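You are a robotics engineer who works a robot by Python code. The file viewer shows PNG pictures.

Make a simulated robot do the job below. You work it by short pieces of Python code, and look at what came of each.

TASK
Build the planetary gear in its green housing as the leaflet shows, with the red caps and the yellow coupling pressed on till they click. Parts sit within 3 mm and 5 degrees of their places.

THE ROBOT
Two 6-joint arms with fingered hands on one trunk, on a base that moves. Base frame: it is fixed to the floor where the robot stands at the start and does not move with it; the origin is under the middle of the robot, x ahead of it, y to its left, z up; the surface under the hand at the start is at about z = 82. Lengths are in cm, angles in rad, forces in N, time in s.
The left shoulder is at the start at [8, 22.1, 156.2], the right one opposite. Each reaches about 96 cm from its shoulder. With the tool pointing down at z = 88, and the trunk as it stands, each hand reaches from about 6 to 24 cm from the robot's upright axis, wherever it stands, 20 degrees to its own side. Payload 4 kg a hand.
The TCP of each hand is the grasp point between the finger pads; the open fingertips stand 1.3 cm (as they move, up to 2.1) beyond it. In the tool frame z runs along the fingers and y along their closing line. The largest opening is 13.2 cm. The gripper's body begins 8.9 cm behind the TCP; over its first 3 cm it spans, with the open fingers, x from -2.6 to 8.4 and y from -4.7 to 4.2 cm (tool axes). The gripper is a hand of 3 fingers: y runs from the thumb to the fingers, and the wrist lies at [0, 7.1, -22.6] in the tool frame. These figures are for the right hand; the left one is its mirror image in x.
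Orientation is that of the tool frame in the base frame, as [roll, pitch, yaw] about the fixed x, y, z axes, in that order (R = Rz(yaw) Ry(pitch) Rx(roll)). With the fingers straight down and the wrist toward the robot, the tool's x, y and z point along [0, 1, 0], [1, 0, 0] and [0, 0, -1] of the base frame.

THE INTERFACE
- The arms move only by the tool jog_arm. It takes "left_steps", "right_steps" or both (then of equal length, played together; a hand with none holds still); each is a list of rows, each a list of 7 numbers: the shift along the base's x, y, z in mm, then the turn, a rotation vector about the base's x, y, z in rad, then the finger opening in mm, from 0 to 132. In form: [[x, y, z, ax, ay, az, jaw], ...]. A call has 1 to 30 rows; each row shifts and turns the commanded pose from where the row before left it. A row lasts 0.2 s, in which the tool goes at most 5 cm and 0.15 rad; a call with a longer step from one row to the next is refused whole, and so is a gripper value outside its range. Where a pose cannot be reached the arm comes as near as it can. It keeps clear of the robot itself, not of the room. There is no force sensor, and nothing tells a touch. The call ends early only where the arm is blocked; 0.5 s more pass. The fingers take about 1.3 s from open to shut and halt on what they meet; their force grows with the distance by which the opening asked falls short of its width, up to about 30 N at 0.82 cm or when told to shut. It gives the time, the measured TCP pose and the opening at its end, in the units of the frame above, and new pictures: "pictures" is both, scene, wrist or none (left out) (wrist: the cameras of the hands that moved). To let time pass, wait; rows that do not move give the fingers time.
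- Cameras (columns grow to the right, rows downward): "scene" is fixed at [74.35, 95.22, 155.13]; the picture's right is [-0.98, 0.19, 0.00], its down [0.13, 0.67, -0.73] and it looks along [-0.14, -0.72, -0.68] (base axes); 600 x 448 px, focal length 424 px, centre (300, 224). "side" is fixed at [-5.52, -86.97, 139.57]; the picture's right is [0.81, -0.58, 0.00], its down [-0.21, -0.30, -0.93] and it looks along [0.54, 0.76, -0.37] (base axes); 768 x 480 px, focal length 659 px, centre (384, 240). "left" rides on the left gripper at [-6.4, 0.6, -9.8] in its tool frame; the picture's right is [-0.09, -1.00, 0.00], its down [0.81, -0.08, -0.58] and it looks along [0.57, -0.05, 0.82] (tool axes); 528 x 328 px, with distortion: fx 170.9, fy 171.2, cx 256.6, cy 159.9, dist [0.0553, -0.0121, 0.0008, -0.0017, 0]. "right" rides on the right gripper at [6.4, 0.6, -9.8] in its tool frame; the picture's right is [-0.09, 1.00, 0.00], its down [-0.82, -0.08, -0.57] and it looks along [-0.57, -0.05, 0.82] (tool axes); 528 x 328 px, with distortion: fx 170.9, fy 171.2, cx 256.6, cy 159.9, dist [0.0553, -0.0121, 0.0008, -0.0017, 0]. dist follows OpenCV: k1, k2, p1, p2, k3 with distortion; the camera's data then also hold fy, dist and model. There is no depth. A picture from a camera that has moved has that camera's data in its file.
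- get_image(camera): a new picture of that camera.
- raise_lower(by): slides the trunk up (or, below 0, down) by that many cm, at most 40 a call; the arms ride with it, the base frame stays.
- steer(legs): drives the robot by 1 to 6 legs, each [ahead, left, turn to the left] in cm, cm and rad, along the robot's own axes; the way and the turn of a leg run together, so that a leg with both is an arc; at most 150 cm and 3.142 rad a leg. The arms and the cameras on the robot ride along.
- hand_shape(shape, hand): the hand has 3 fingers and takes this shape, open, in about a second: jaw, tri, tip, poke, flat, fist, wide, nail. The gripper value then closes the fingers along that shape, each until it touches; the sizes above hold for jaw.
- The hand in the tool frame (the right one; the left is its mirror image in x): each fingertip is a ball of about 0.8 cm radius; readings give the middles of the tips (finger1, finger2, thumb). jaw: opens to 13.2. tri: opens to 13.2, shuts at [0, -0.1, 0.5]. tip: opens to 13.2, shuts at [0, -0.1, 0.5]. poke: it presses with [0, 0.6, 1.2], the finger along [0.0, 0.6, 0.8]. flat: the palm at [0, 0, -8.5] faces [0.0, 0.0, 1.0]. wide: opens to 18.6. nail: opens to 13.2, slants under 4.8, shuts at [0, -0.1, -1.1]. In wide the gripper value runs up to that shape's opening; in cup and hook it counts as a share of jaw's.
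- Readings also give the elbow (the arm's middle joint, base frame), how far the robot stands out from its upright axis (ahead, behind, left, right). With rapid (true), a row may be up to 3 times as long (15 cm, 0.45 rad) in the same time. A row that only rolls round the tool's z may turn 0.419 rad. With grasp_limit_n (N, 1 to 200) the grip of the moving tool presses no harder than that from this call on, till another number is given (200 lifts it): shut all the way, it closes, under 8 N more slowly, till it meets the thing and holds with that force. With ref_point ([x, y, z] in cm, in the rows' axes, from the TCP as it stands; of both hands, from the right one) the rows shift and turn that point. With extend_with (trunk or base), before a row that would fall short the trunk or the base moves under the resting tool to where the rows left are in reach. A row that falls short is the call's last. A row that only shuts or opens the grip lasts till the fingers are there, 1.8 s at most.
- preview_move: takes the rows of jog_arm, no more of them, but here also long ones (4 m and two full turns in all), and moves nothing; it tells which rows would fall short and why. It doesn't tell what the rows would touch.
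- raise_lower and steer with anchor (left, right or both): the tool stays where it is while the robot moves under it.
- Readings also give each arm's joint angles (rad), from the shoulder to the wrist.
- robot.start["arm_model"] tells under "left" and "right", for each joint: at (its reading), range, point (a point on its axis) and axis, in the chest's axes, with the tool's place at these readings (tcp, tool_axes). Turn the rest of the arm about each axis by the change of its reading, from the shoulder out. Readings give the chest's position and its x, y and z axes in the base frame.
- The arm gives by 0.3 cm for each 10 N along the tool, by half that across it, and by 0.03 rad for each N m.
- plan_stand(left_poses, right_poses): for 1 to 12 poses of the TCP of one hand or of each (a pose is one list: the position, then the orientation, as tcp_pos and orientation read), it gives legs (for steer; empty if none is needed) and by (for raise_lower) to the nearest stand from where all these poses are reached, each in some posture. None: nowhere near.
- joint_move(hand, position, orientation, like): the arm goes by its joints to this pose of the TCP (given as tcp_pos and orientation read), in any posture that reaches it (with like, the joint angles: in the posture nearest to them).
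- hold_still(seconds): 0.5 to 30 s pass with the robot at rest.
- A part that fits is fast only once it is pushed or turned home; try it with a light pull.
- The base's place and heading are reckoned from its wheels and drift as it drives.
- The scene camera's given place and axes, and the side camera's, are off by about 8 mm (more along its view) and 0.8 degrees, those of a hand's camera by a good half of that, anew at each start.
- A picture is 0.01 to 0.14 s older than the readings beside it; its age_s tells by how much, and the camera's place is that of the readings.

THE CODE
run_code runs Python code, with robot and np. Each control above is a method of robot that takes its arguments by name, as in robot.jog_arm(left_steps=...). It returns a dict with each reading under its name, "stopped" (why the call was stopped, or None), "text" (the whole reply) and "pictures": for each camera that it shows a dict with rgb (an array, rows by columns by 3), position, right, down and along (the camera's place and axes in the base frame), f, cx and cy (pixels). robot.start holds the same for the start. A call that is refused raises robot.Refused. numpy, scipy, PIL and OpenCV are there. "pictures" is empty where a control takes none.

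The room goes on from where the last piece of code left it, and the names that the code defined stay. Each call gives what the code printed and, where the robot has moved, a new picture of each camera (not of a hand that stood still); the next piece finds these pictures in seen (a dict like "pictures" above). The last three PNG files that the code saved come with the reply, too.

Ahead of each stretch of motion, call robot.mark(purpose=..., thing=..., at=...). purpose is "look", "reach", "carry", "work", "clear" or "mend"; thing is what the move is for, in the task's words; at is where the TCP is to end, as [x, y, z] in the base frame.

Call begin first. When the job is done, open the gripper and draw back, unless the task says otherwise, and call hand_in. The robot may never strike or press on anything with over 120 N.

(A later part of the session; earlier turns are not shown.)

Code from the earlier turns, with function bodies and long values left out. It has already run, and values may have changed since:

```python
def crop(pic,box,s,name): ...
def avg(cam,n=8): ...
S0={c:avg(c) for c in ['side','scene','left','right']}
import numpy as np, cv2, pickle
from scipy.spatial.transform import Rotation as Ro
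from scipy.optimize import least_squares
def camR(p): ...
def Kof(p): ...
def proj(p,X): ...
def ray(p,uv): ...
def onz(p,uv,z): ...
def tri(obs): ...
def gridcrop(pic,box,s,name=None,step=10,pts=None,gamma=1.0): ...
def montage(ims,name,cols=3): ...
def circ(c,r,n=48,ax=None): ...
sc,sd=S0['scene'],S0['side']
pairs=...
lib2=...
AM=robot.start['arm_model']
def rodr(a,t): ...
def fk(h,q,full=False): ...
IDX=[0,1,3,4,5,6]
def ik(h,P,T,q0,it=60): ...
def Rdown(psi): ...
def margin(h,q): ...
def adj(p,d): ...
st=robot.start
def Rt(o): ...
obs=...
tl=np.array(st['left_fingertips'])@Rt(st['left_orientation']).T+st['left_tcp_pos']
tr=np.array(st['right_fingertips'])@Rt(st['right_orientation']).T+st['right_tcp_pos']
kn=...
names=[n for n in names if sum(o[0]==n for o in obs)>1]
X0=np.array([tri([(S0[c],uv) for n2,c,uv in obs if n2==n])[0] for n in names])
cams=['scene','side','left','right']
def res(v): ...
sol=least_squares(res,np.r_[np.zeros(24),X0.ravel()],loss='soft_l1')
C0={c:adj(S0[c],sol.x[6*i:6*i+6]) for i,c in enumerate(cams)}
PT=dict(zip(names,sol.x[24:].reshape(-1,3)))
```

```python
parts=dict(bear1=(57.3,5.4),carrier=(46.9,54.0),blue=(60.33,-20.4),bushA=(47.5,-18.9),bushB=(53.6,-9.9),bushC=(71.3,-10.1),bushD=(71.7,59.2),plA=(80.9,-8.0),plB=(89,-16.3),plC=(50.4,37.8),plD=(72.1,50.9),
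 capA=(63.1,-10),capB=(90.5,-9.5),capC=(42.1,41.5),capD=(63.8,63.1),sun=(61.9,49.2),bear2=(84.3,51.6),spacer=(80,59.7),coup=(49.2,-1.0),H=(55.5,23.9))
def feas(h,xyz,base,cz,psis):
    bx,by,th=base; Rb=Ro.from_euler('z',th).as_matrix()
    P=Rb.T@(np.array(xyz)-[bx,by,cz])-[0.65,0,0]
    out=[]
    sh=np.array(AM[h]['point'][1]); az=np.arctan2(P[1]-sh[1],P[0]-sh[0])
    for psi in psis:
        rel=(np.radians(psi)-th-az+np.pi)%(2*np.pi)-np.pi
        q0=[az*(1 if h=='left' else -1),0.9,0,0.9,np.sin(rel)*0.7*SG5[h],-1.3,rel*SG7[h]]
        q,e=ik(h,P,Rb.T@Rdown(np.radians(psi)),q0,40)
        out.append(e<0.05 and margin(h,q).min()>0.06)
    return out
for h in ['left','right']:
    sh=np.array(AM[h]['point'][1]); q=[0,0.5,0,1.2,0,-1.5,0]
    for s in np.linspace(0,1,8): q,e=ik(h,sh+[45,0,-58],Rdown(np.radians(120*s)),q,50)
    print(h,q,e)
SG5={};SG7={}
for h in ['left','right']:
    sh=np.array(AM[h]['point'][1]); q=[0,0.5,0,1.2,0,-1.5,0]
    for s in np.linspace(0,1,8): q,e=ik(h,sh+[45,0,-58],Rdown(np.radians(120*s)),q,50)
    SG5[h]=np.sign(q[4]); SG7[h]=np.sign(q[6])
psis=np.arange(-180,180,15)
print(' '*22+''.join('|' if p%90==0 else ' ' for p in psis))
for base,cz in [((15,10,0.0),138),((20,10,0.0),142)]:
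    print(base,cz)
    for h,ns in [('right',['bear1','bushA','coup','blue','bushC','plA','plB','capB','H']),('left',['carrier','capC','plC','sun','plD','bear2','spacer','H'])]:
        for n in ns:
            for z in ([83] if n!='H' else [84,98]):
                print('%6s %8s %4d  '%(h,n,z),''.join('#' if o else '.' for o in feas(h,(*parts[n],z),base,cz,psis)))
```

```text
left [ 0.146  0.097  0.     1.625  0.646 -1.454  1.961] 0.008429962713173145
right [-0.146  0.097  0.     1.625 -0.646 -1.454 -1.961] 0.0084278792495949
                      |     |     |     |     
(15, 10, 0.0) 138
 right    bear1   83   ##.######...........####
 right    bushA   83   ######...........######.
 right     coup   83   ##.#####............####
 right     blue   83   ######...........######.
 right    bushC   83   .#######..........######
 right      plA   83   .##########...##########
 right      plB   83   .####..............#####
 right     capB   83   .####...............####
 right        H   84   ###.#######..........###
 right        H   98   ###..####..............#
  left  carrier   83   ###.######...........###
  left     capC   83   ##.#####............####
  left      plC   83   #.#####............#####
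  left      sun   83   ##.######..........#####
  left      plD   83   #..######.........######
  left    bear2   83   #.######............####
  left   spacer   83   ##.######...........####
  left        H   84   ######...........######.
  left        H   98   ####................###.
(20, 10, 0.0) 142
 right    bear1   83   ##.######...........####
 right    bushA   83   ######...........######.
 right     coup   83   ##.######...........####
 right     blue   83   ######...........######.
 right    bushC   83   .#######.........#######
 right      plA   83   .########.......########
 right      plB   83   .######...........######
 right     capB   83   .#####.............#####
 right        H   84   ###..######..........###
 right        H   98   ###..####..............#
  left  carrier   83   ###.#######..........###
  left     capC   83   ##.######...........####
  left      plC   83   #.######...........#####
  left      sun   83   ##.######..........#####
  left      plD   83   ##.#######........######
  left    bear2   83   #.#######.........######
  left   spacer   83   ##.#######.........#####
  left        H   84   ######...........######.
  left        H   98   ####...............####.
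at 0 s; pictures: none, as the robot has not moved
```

```python
def solve(h,xyz,psi,base=(17,10,0.),cz=141.,q0=None):
    bx,by,th=base; Rb=Ro.from_euler('z',th).as_matrix()
    P=Rb.T@(np.array(xyz,float)-[bx,by,cz])-[0.65,0,0]
    sh=np.array(AM[h]['point'][1]); az=np.arctan2(P[1]-sh[1],P[0]-sh[0])
    rel=(np.radians(psi)-th-az+np.pi)%(2*np.pi)-np.pi
    if q0 is None: q0=[az*(1 if h=='left' else -1),0.5,0,1.2,np.sin(rel)*0.7*SG5[h],-1.3,rel*SG7[h]]
    q,e=ik(h,P,Rb.T@Rdown(np.radians(psi)),q0,80)
    pts=fk(h,q,True)[2]
    return q,e,pts@Rb.T+[bx+.65,by,cz]
for h,L in [('right',[('bear1',83,-95),('bear1',97,-105),('H',84,-85),('H',97,-85),('bushA',84,-135),('bushA',95,-150),('coup',84,-110),('blue',84,-120),('plA',84,-120),('plB',84,-135),('plB',94,-135),('capB',83.3,-135),('capC',83,-60),('plC',84,-70)]),
            ('left',[('carrier',86,165),('carrier',100,170),('H',86,120),('H',98,130),('capC',83,165),('plC',84,150),('sun',88,150),('bear2',83,140),('spacer',83,140),('capD',83,150)])]:
    for n,z,psi in L:
        q,e,pts=solve(h,(*parts[n],z),psi); print(h,n,z,psi,'err %.2f'%e,q[IDX].round(2),'m %.2f'%margin(h,q).min(),'elbow',pts[3].round(0),'wrist',pts[5].round(0))
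print(onz(C0['scene'],[(462,337),(500,325),(524,305)],22))
```

```text
right bear1 83 -95 err 0.01 [-0.32 -0.13  1.88  0.64 -1.45  2.  ] m 0.56 elbow [ 24. -13. 103.] wrist [ 57.  -2. 106.]
right bear1 97 -105 err 0.00 [-0.34 -0.06  2.22  0.56 -1.7   2.39] m 0.30 elbow [ 27. -12. 103.] wrist [ 55.  -1. 120.]
right H 84 -85 err 0.01 [-0.76  0.11  1.63  0.55 -1.31  2.22] m 0.70 elbow [ 31.  -7. 104.] wrist [ 56.  17. 107.]
right H 97 -85 err 0.00 [-0.75  0.2   1.91  0.53 -1.63  2.4 ] m 0.38 elbow [ 33.  -5. 105.] wrist [ 56.  17. 120.]
right bushA 84 -135 err 0.00 [ 0.6  -0.47  2.17  0.68 -1.55  1.8 ] m 0.40 elbow [ 14.  -5. 106.] wrist [ 42. -24. 107.]
right bushA 95 -150 err 0.00 [ 0.56 -0.46  2.49  0.6  -1.65  2.22] m 0.08 elbow [ 14.  -5. 106.] wrist [ 41. -22. 118.]
right coup 84 -110 err 0.00 [-0.21 -0.44  2.15  0.59 -1.34  2.1 ] m 0.42 elbow [ 13. -15. 105.] wrist [ 47.  -8. 107.]
right blue 84 -120 err 0.01 [ 0.43 -0.09  1.86  0.7  -1.67  1.78] m 0.34 elbow [ 26. -12. 103.] wrist [ 57. -27. 107.]
right plA 84 -120 err 0.00 [ 0.04  0.39  1.25  0.62 -1.32  2.  ] m 0.68 elbow [ 43. -13. 108.] wrist [ 77. -14. 107.]
right plB 84 -135 err 0.00 [ 0.15  0.65  0.82  0.62 -1.1   2.02] m 0.78 elbow [ 51. -16. 114.] wrist [ 84. -21. 107.]
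right plB 94 -135 err 0.00 [ 0.15  0.63  1.15  0.56 -1.36  2.2 ] m 0.65 elbow [ 50. -16. 113.] wrist [ 84. -21. 117.]
right capB 83.3 -135 err 0.01 [ 0.04  0.7   0.71  0.6  -0.99  2.09] m 0.68 elbow [ 52. -13. 115.] wrist [ 85. -15. 106.]
right capC 83 -60 err 0.00 [-1.17  0.38  1.24  0.58 -1.22  2.12] m 0.70 elbow [ 32.   4. 108.] wrist [ 46.  35. 106.]
right plC 84 -70 err 0.00 [-1.    0.37  1.29  0.57 -1.24  2.15] m 0.77 elbow [ 34.   2. 107.] wrist [ 53.  31. 107.]
left carrier 86 165 err 0.00 [ 1.01 -0.26  2.08  0.66 -1.58  1.95] m 0.43 elbow [ 22.  27. 104.] wrist [ 40.  56. 109.]
left carrier 100 170 err 0.00 [ 1.01 -0.13  2.4   0.67 -1.88  2.3 ] m 0.12 elbow [ 25.  31. 103.] wrist [ 40.  55. 123.]
left H 86 120 err 0.00 [-0.07 -0.3   2.11  0.57 -1.4   2.19] m 0.46 elbow [ 18.  32. 104.] wrist [ 52.  30. 109.]
left H 98 130 err 0.00 [-0.1  -0.21  2.4   0.47 -1.65  2.54] m 0.16 elbow [ 21.  32. 104.] wrist [ 51.  29. 121.]
left capC 83 165 err 0.01 [ 0.85 -0.63  2.23  0.64 -1.3   1.95] m 0.34 elbow [ 13.  18. 109.] wrist [ 35.  43. 106.]
left plC 84 150 err 0.00 [ 0.46 -0.46  2.16  0.58 -1.32  2.12] m 0.40 elbow [ 13.  26. 106.] wrist [ 44.  41. 107.]
left sun 88 150 err 0.00 [ 0.6  -0.01  1.9   0.62 -1.54  2.11] m 0.46 elbow [ 28.  34. 104.] wrist [ 56.  53. 111.]
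left bear2 83 140 err 0.00 [ 0.42  0.64  0.82  0.67 -1.2   1.85] m 0.78 elbow [ 48.  42. 113.] wrist [ 79.  56. 106.]
left spacer 83 140 err 0.00 [ 0.58  0.64  0.81  0.69 -1.29  1.72] m 0.71 elbow [ 47.  46. 113.] wrist [ 75.  64. 106.]
left capD 83 150 err 0.00 [ 0.82  0.25  1.42  0.68 -1.51  1.81] m 0.50 elbow [ 34.  42. 106.] wrist [ 58.  67. 106.]
[[  5.244  23.352  22.   ]
 [-10.496  21.475  22.   ]
 [-23.965  15.177  22.   ]]
at 0 s; pictures: none, as the robot has not moved
```

```python
lib3=r'''
def Rt(o): return Ro.from_euler('xyz',o).as_matrix()
def psi_of(R): return np.degrees(np.arctan2(R[1,1],R[0,1]))
def rows_from(poses,P0,R0):
    rows=[]
    for P,R,j in poses:
        rows.append([*map(float,(P-P0)*10),*map(float,Ro.from_matrix(R@R0.T).as_rotvec()),float(j)]); P0,R0=P,R
    return rows
def ease(n,a=0.25):
    # trapezoid speed, n rows -> cumulative fractions
    t=(np.arange(n)+.5)/n; v=np.minimum(1,np.minimum(t,1-t)/a); return np.cumsum(v)/v.sum()
def chest(r): return np.array(r['chest position']),np.array(r['chest axes']).T
'''
open('lib3.py','w').write(lib3); exec(lib3)
BASE=(16,10,0.); CZ=141.
goal={'right':((*parts['bear1'],96),-100,55),'left':((*parts['carrier'],99),175,32)}
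cp,cR=chest(st)
ROWS={}; CMD={}
for h in goal:
    xyz,psi,jaw=goal[h]
    qg,e,_=solve(h,xyz,psi,BASE,CZ); q0=np.array(st[h+'_joint angles'])
    P0=np.array(st[h+'_tcp_pos']); R0=Rdown(0)
    Pg=np.array(xyz)-[BASE[0],BASE[1],CZ-156.14]; Rg=Rdown(np.radians(psi))
    f=lambda q:(cR@fk(h,q)[0]+cp,cR@fk(h,q)[1])
    d0=P0-f(q0)[0]; dg=Pg-f(qg)[0]; r0=Ro.from_matrix(R0@f(q0)[1].T).as_rotvec(); rg=Ro.from_matrix(Rg@f(qg)[1].T).as_rotvec()
    poses=[]
    for s in ease(30,0.15):
        P,R=f(q0+(qg-q0)*s); poses.append((P+d0*(1-s)+dg*s,Ro.from_rotvec(r0*(1-s)+rg*s).as_matrix()@R,132+(jaw-132)*s))
    ROWS[h]=rows_from(poses,P0,R0); A=np.array(ROWS[h])
    print(h,e,np.linalg.norm(A[:,:3],axis=1).max(),np.linalg.norm(A[:,3:6],axis=1).max())
    for P,R,j in poses[2::4]: print(P,R[:,2],round(psi_of(R)))
    CMD[h]=[Pg,Rg,jaw]
r=robot.preview_move(left_steps=ROWS['left'],right_steps=ROWS['right']); print(r['text'])
```

```text
right 0.000186090494901977 23.498316903733354 0.08227514807928202
[ 64.072 -24.031  98.346] [ 0.043 -0.036 -0.998] -4
[ 65.155 -21.871  98.311] [ 0.166 -0.157 -0.974] -18
[ 64.233 -19.219  99.326] [ 0.23  -0.25  -0.941] -34
[ 61.279 -16.179 101.053] [ 0.231 -0.294 -0.927] -53
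[ 56.549 -12.759 103.346] [ 0.187 -0.275 -0.943] -70
[ 50.337  -9.053 106.312] [ 0.114 -0.187 -0.976] -85
[ 43.323  -5.505 109.988] [ 0.026 -0.045 -0.999] -97
left 2.4777623486599562e-05 23.946813617539583 0.13844953311185706
[46.867 62.161 98.305] [ 0.051  0.072 -0.996] 6
[46.635 64.927 99.211] [ 0.153  0.329 -0.932] 30
[ 44.059  66.115 101.442] [ 0.114  0.523 -0.845] 58
[ 40.006  64.741 103.966] [-0.009  0.585 -0.811] 93
[ 35.851  60.614 106.42 ] [-0.119  0.505 -0.855] 126
[ 32.739  54.075 109.202] [-0.136  0.313 -0.94 ] 151
[ 31.136  46.259 112.896] [-0.041  0.069 -0.997] 170
every row is in reach
left fingertips at the last pose, as now bent (base frame): [[23.3, 45.7, 113.8], [23.1, 43.3, 113.8], [38.0, 43.2, 113.9]]
right fingertips at the last pose, as now bent (base frame): [[40.9, -12.3, 110.8], [38.6, -11.9, 110.8], [42.3, 2.6, 110.9]]
at 0 s; pictures: scene, side
```

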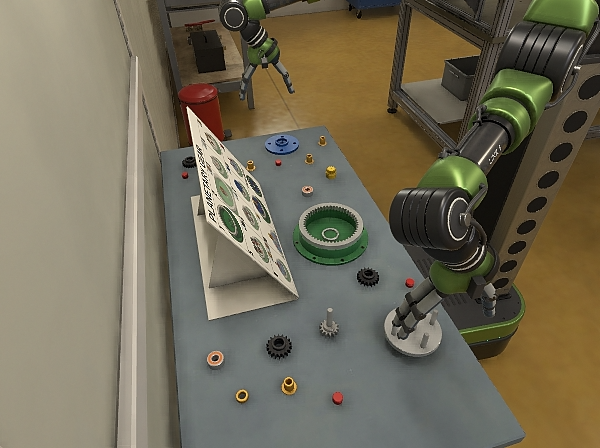

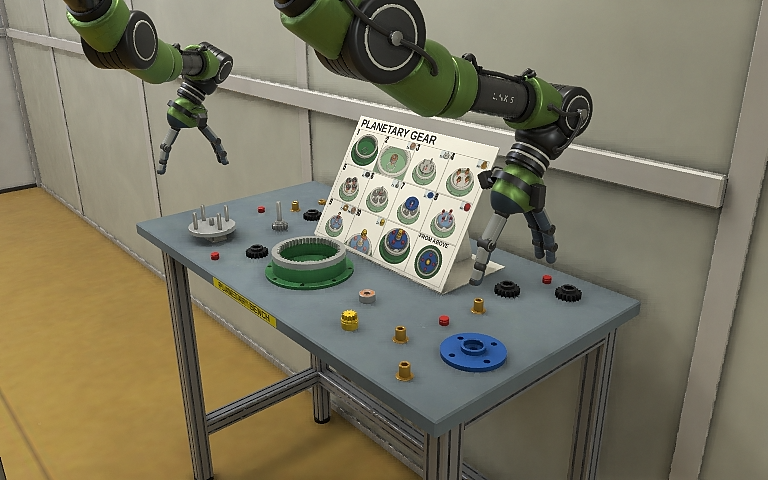

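```python
VIEWS={}
LAST={}
def show(r,hs=('left','right')):
    LAST['r']=r
    print('t',r['time'],'stopped',r['stopped'],'chest',r['chest position'],'base',r['robot x, y, heading'])
    for h in hs:
        R=Rt(r[h+'_orientation']); d=np.array(r[h+'_tcp_pos'])-CMD[h][0]
        print(h,r[h+'_tcp_pos'],'d',d.round(2),'rot err deg',np.degrees(Ro.from_matrix(R@CMD[h][1].T).as_rotvec()).round(2),'w',r[h+'_width'],'tips',r[h+'_fingertips'])
def snap(name,h,n=10,r=None):
    r=r or LAST['r']
    p=avg(h,n); p['hand']=h; p['tcp']=np.array(r[h+'_tcp_pos']); p['R']=Rt(r[h+'_orientation']); p['cmd']=[np.array(CMD[h][0]),np.array(CMD[h][1]),CMD[h][2]]
    p['q']=r[h+'_joint angles']; p['chest']=chest(r); p['tips']=np.array(r[h+'_fingertips']); p['w']=r[h+'_width']
    VIEWS[name]=p; pickle.dump(p,open('v_%s.pkl'%name,'wb'))
    print(name,'cam in tool',(p['position']-p['tcp'])@p['R'],'cam in cmd',(p['position']-p['cmd'][0])@p['cmd'][1])
    return p
robot.mark(purpose='reach',thing='first bearing',at=[57.3,5.4,96])
r=robot.jog_arm(left_steps=ROWS['left'],right_steps=ROWS['right']); show(r); print(r['text'])
a=snap('L0','left'); a=snap('R0','right')
```

```text
t 7.5 stopped None chest [0.25, 0.03, 156.14] base [-0.08, 0.15, 0.003]
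left [30.58, 43.87, 114.23] d [-0.32 -0.13  0.09] rot err deg [-0.02  0.38  0.18] w 3.32 tips [[-1.17, 2.4, 0.53], [1.16, 2.42, 0.55], [-0.04, -2.49, 0.37]]
right [40.99, -4.71, 111.2] d [-0.31 -0.11  0.06] rot err deg [-0.01  0.12  0.2 ] w 5.51 tips [[1.23, 3.49, 0.51], [-1.21, 3.53, 0.53], [0.03, -3.69, 0.35]]
time: 7.5
left_tcp_pos: [30.58, 43.87, 114.23]
left_orientation: [3.135, -0.001, -1.655]
left_width: 3.32
left_shape: jaw
left_fingertips: [[-1.17, 2.4, 0.53], [1.16, 2.42, 0.55], [-0.04, -2.49, 0.37]]
left_joint angles: [0.965, -0.152, 0.0, 2.395, 0.609, -1.803, 2.37]
left_elbow: [7.22, 20.5, 118.61]
right_tcp_pos: [40.99, -4.71, 111.2]
right_orientation: [3.141, 0.002, -0.171]
right_width: 5.51
right_shape: jaw
right_fingertips: [[1.23, 3.49, 0.51], [-1.21, 3.53, 0.53], [0.03, -3.69, 0.35]]
right_joint angles: [-0.314, -0.033, 0.0, 2.178, 0.613, -1.735, 2.29]
right_elbow: [10.48, -20.98, 118.79]
left joints allow a turn about the tool's z of: [0.349, -0.698]
right joints allow a turn about the tool's z of: [0.698, -0.349]
trunk travel left (down, up): [-81.4, 2.6]
robot x, y, heading: [-0.08, 0.15, 0.003]
stands out: [49.9, 29.0, 52.9, 31.0]
chest position: [0.25, 0.03, 156.14]
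chest axes: [[1.0, 0.0, -0.0012], [0.0, 1.0, -0.0005], [0.0012, 0.0005, 1.0]]
L0 cam in tool [-6.356  0.741 -9.662] cam in cmd [-6.206  1.005 -9.75 ]
R0 cam in tool [ 6.4    0.744 -9.882] cam in cmd [ 6.136  0.878 -9.93 ]
at 8 s; pictures: scene, right, left, side
```

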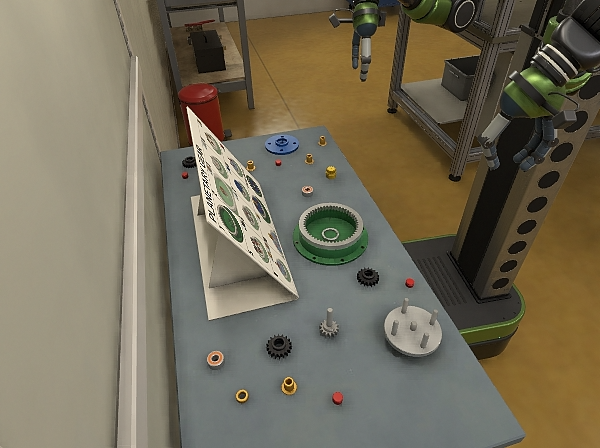

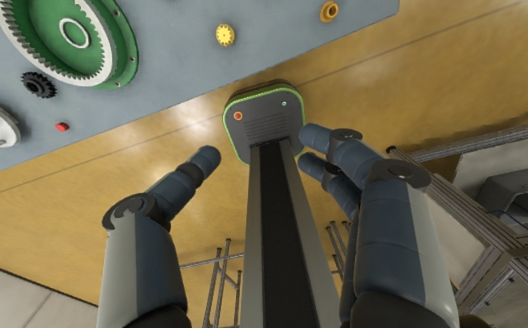

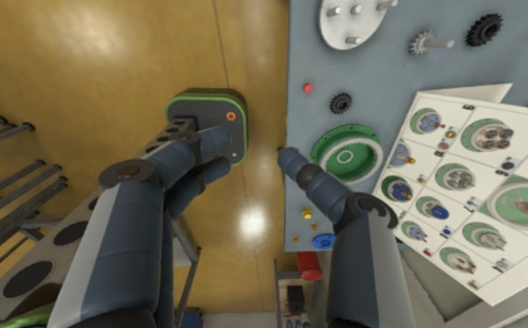

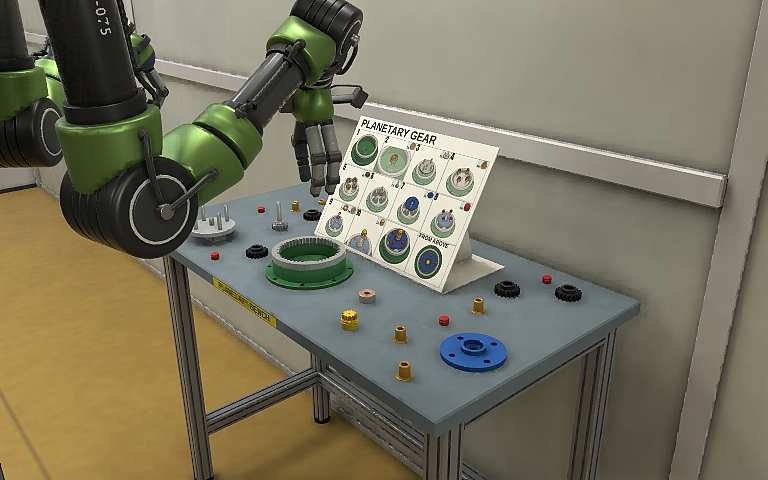

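```python
S1={c:avg(c,4) for c in ['side','scene']}
r=robot.steer(legs=[[16,10,0]])
for h in CMD: CMD[h][0]=CMD[h][0]+[16,10,0]
show(r)
if r['stopped'] is None:
    r=robot.raise_lower(by=-15.1)
    for h in CMD: CMD[h][0]=CMD[h][0]+[0,0,-15.1]
    show(r)
a=snap('L1','left'); a=snap('R1','right')
S2={c:avg(c,4) for c in ['side','scene']}
gridcrop(VIEWS['R1'],(0,0,528,328),2.5,'a.png',20); gridcrop(VIEWS['L1'],(0,0,528,328),2.5,'b.png',20)
```

```text
t 10.1 stopped None chest [16.67, 10.23, 156.12] base [16.54, 10.33, -0.001]
left [47.25, 54.13, 114.16] d [0.35 0.13 0.02] rot err deg [0.18 0.08 0.06] w 3.32 tips [[-1.17, 2.4, 0.53], [1.16, 2.42, 0.55], [-0.04, -2.49, 0.37]]
right [57.71, 5.42, 111.29] d [0.41 0.02 0.15] rot err deg [-0.01  0.12  0.2 ] w 5.51 tips [[1.23, 3.62, 0.48], [-1.19, 3.64, 0.48], [0.03, -3.69, 0.35]]
t 12.4 stopped None chest [16.93, 10.28, 141.05] base [16.54, 10.34, -0.001]
left [47.32, 54.12, 99.19] d [0.42 0.12 0.15] rot err deg [0.18 0.08 0.06] w 3.32 tips [[-1.17, 2.4, 0.53], [1.16, 2.42, 0.55], [-0.04, -2.49, 0.37]]
right [57.67, 5.47, 96.43] d [0.37 0.07 0.39] rot err deg [-0.01  0.12  0.2 ] w 5.51 tips [[1.23, 3.62, 0.48], [-1.19, 3.64, 0.48], [0.03, -3.69, 0.35]]
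L1 cam in tool [-6.436  0.91  -9.769] cam in cmd [-6.562  0.494 -9.94 ]
R1 cam in tool [ 6.21   0.584 -9.752] cam in cmd [  6.584   0.423 -10.13 ]
at 12 s; pictures: scene, right, left, side, a.png, b.png
```

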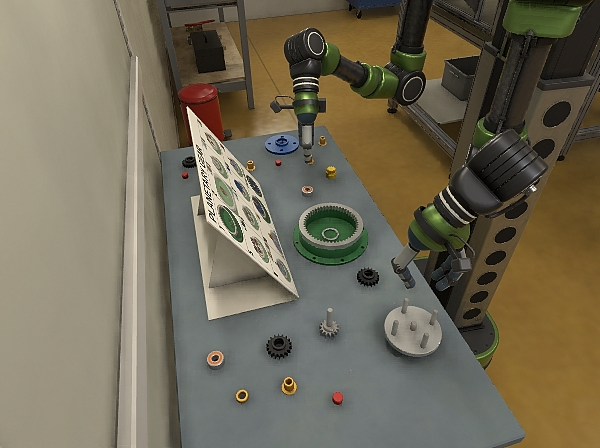

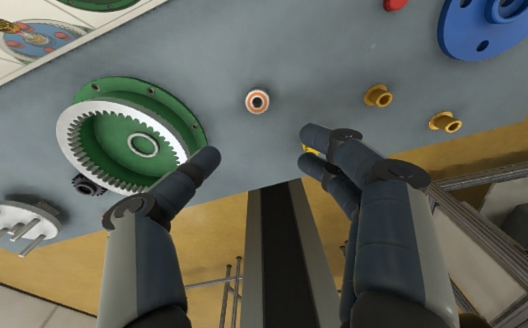

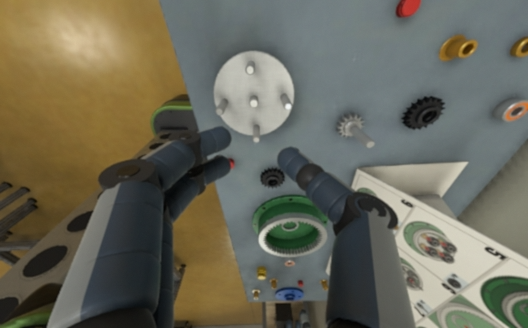

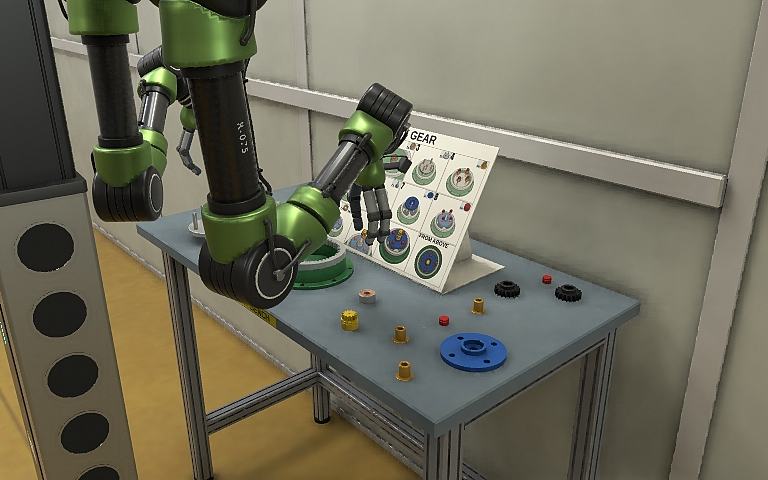

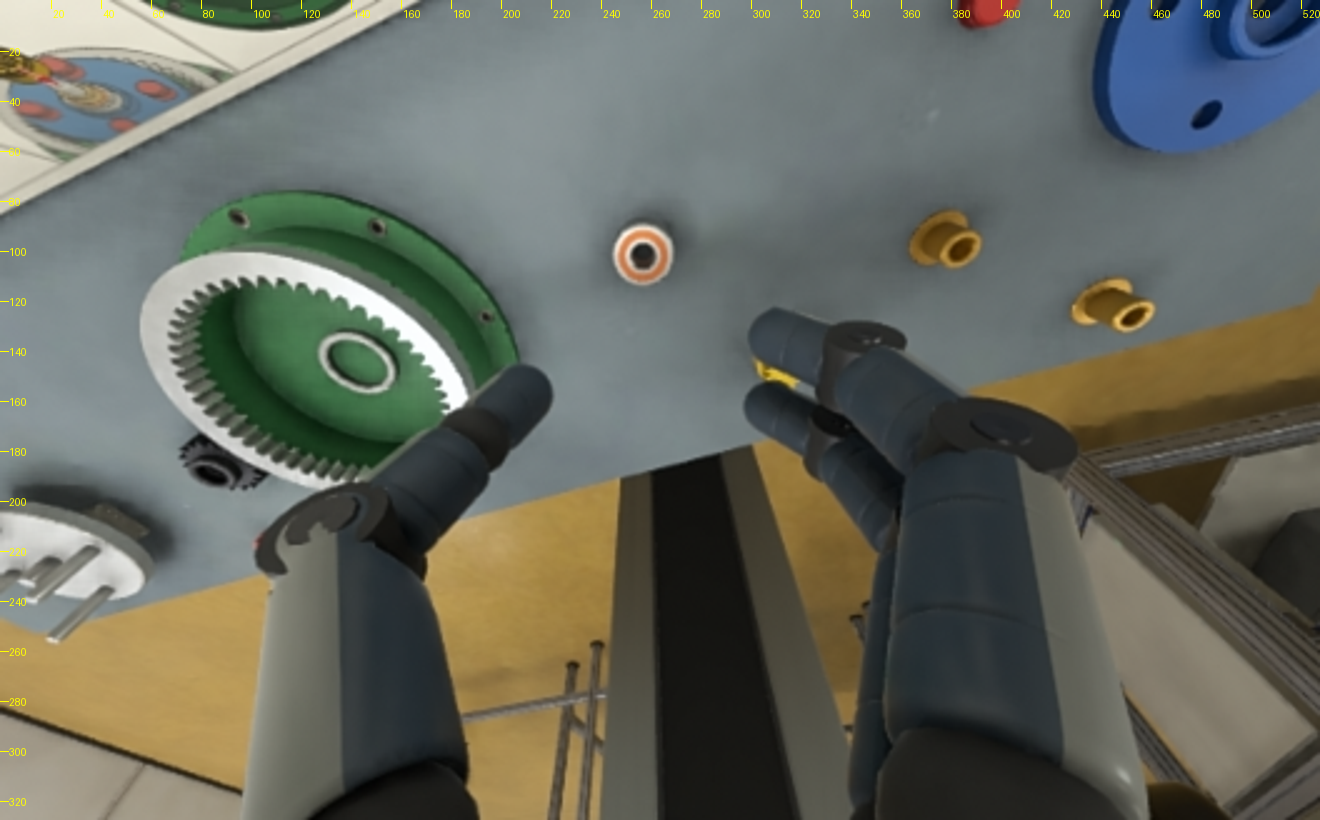

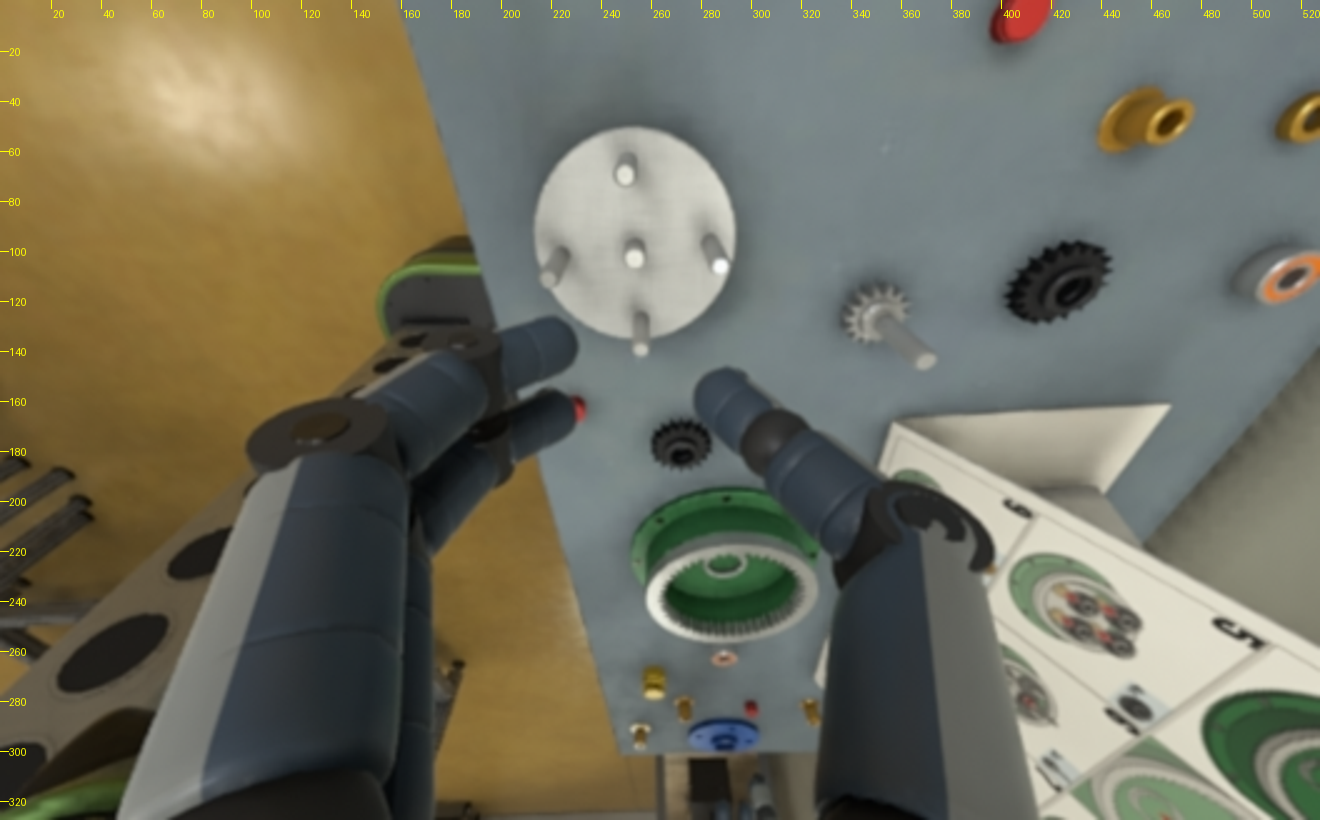

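```python
gridcrop(VIEWS['R1'],(45,65,285,205),5.5,'a.png',10); gridcrop(VIEWS['R0'],(0,0,250,150),5.5,'b.png',10); gridcrop(VIEWS['L0'],(290,0,528,260),5,'c.png',10)
for n in ['L0','R0','L1','R1']:
    p=VIEWS[n]; cp,cR=p['chest']; P,T=fk(p['hand'],p['q']); print(n,cR@P+cp-p['tcp'],np.degrees(Ro.from_matrix(cR@T@p['R'].T).as_rotvec()), p['R'].T@camR(p)[:,2], p['R'].T@camR(p)[:,0])
```

```text
L0 [-0.315 -0.165  0.103] [ 0.001 -0.329 -0.136] [ 0.574 -0.054  0.817] [-0.091 -0.996 -0.002]
R0 [-0.23  -0.224  0.259] [ 0.008 -0.258 -0.117] [-0.572 -0.053  0.819] [-0.095  0.996 -0.001]
L1 [-0.46  -0.162  0.218] [-0.007 -0.317 -0.012] [ 0.575 -0.056  0.816] [-0.093 -0.996 -0.003]
R1 [-0.303 -0.177  0.046] [-0.008 -0.227 -0.154] [-0.572 -0.053  0.819] [-0.094  0.996 -0.001]
at 12 s; pictures: a.png, b.png, c.png
```

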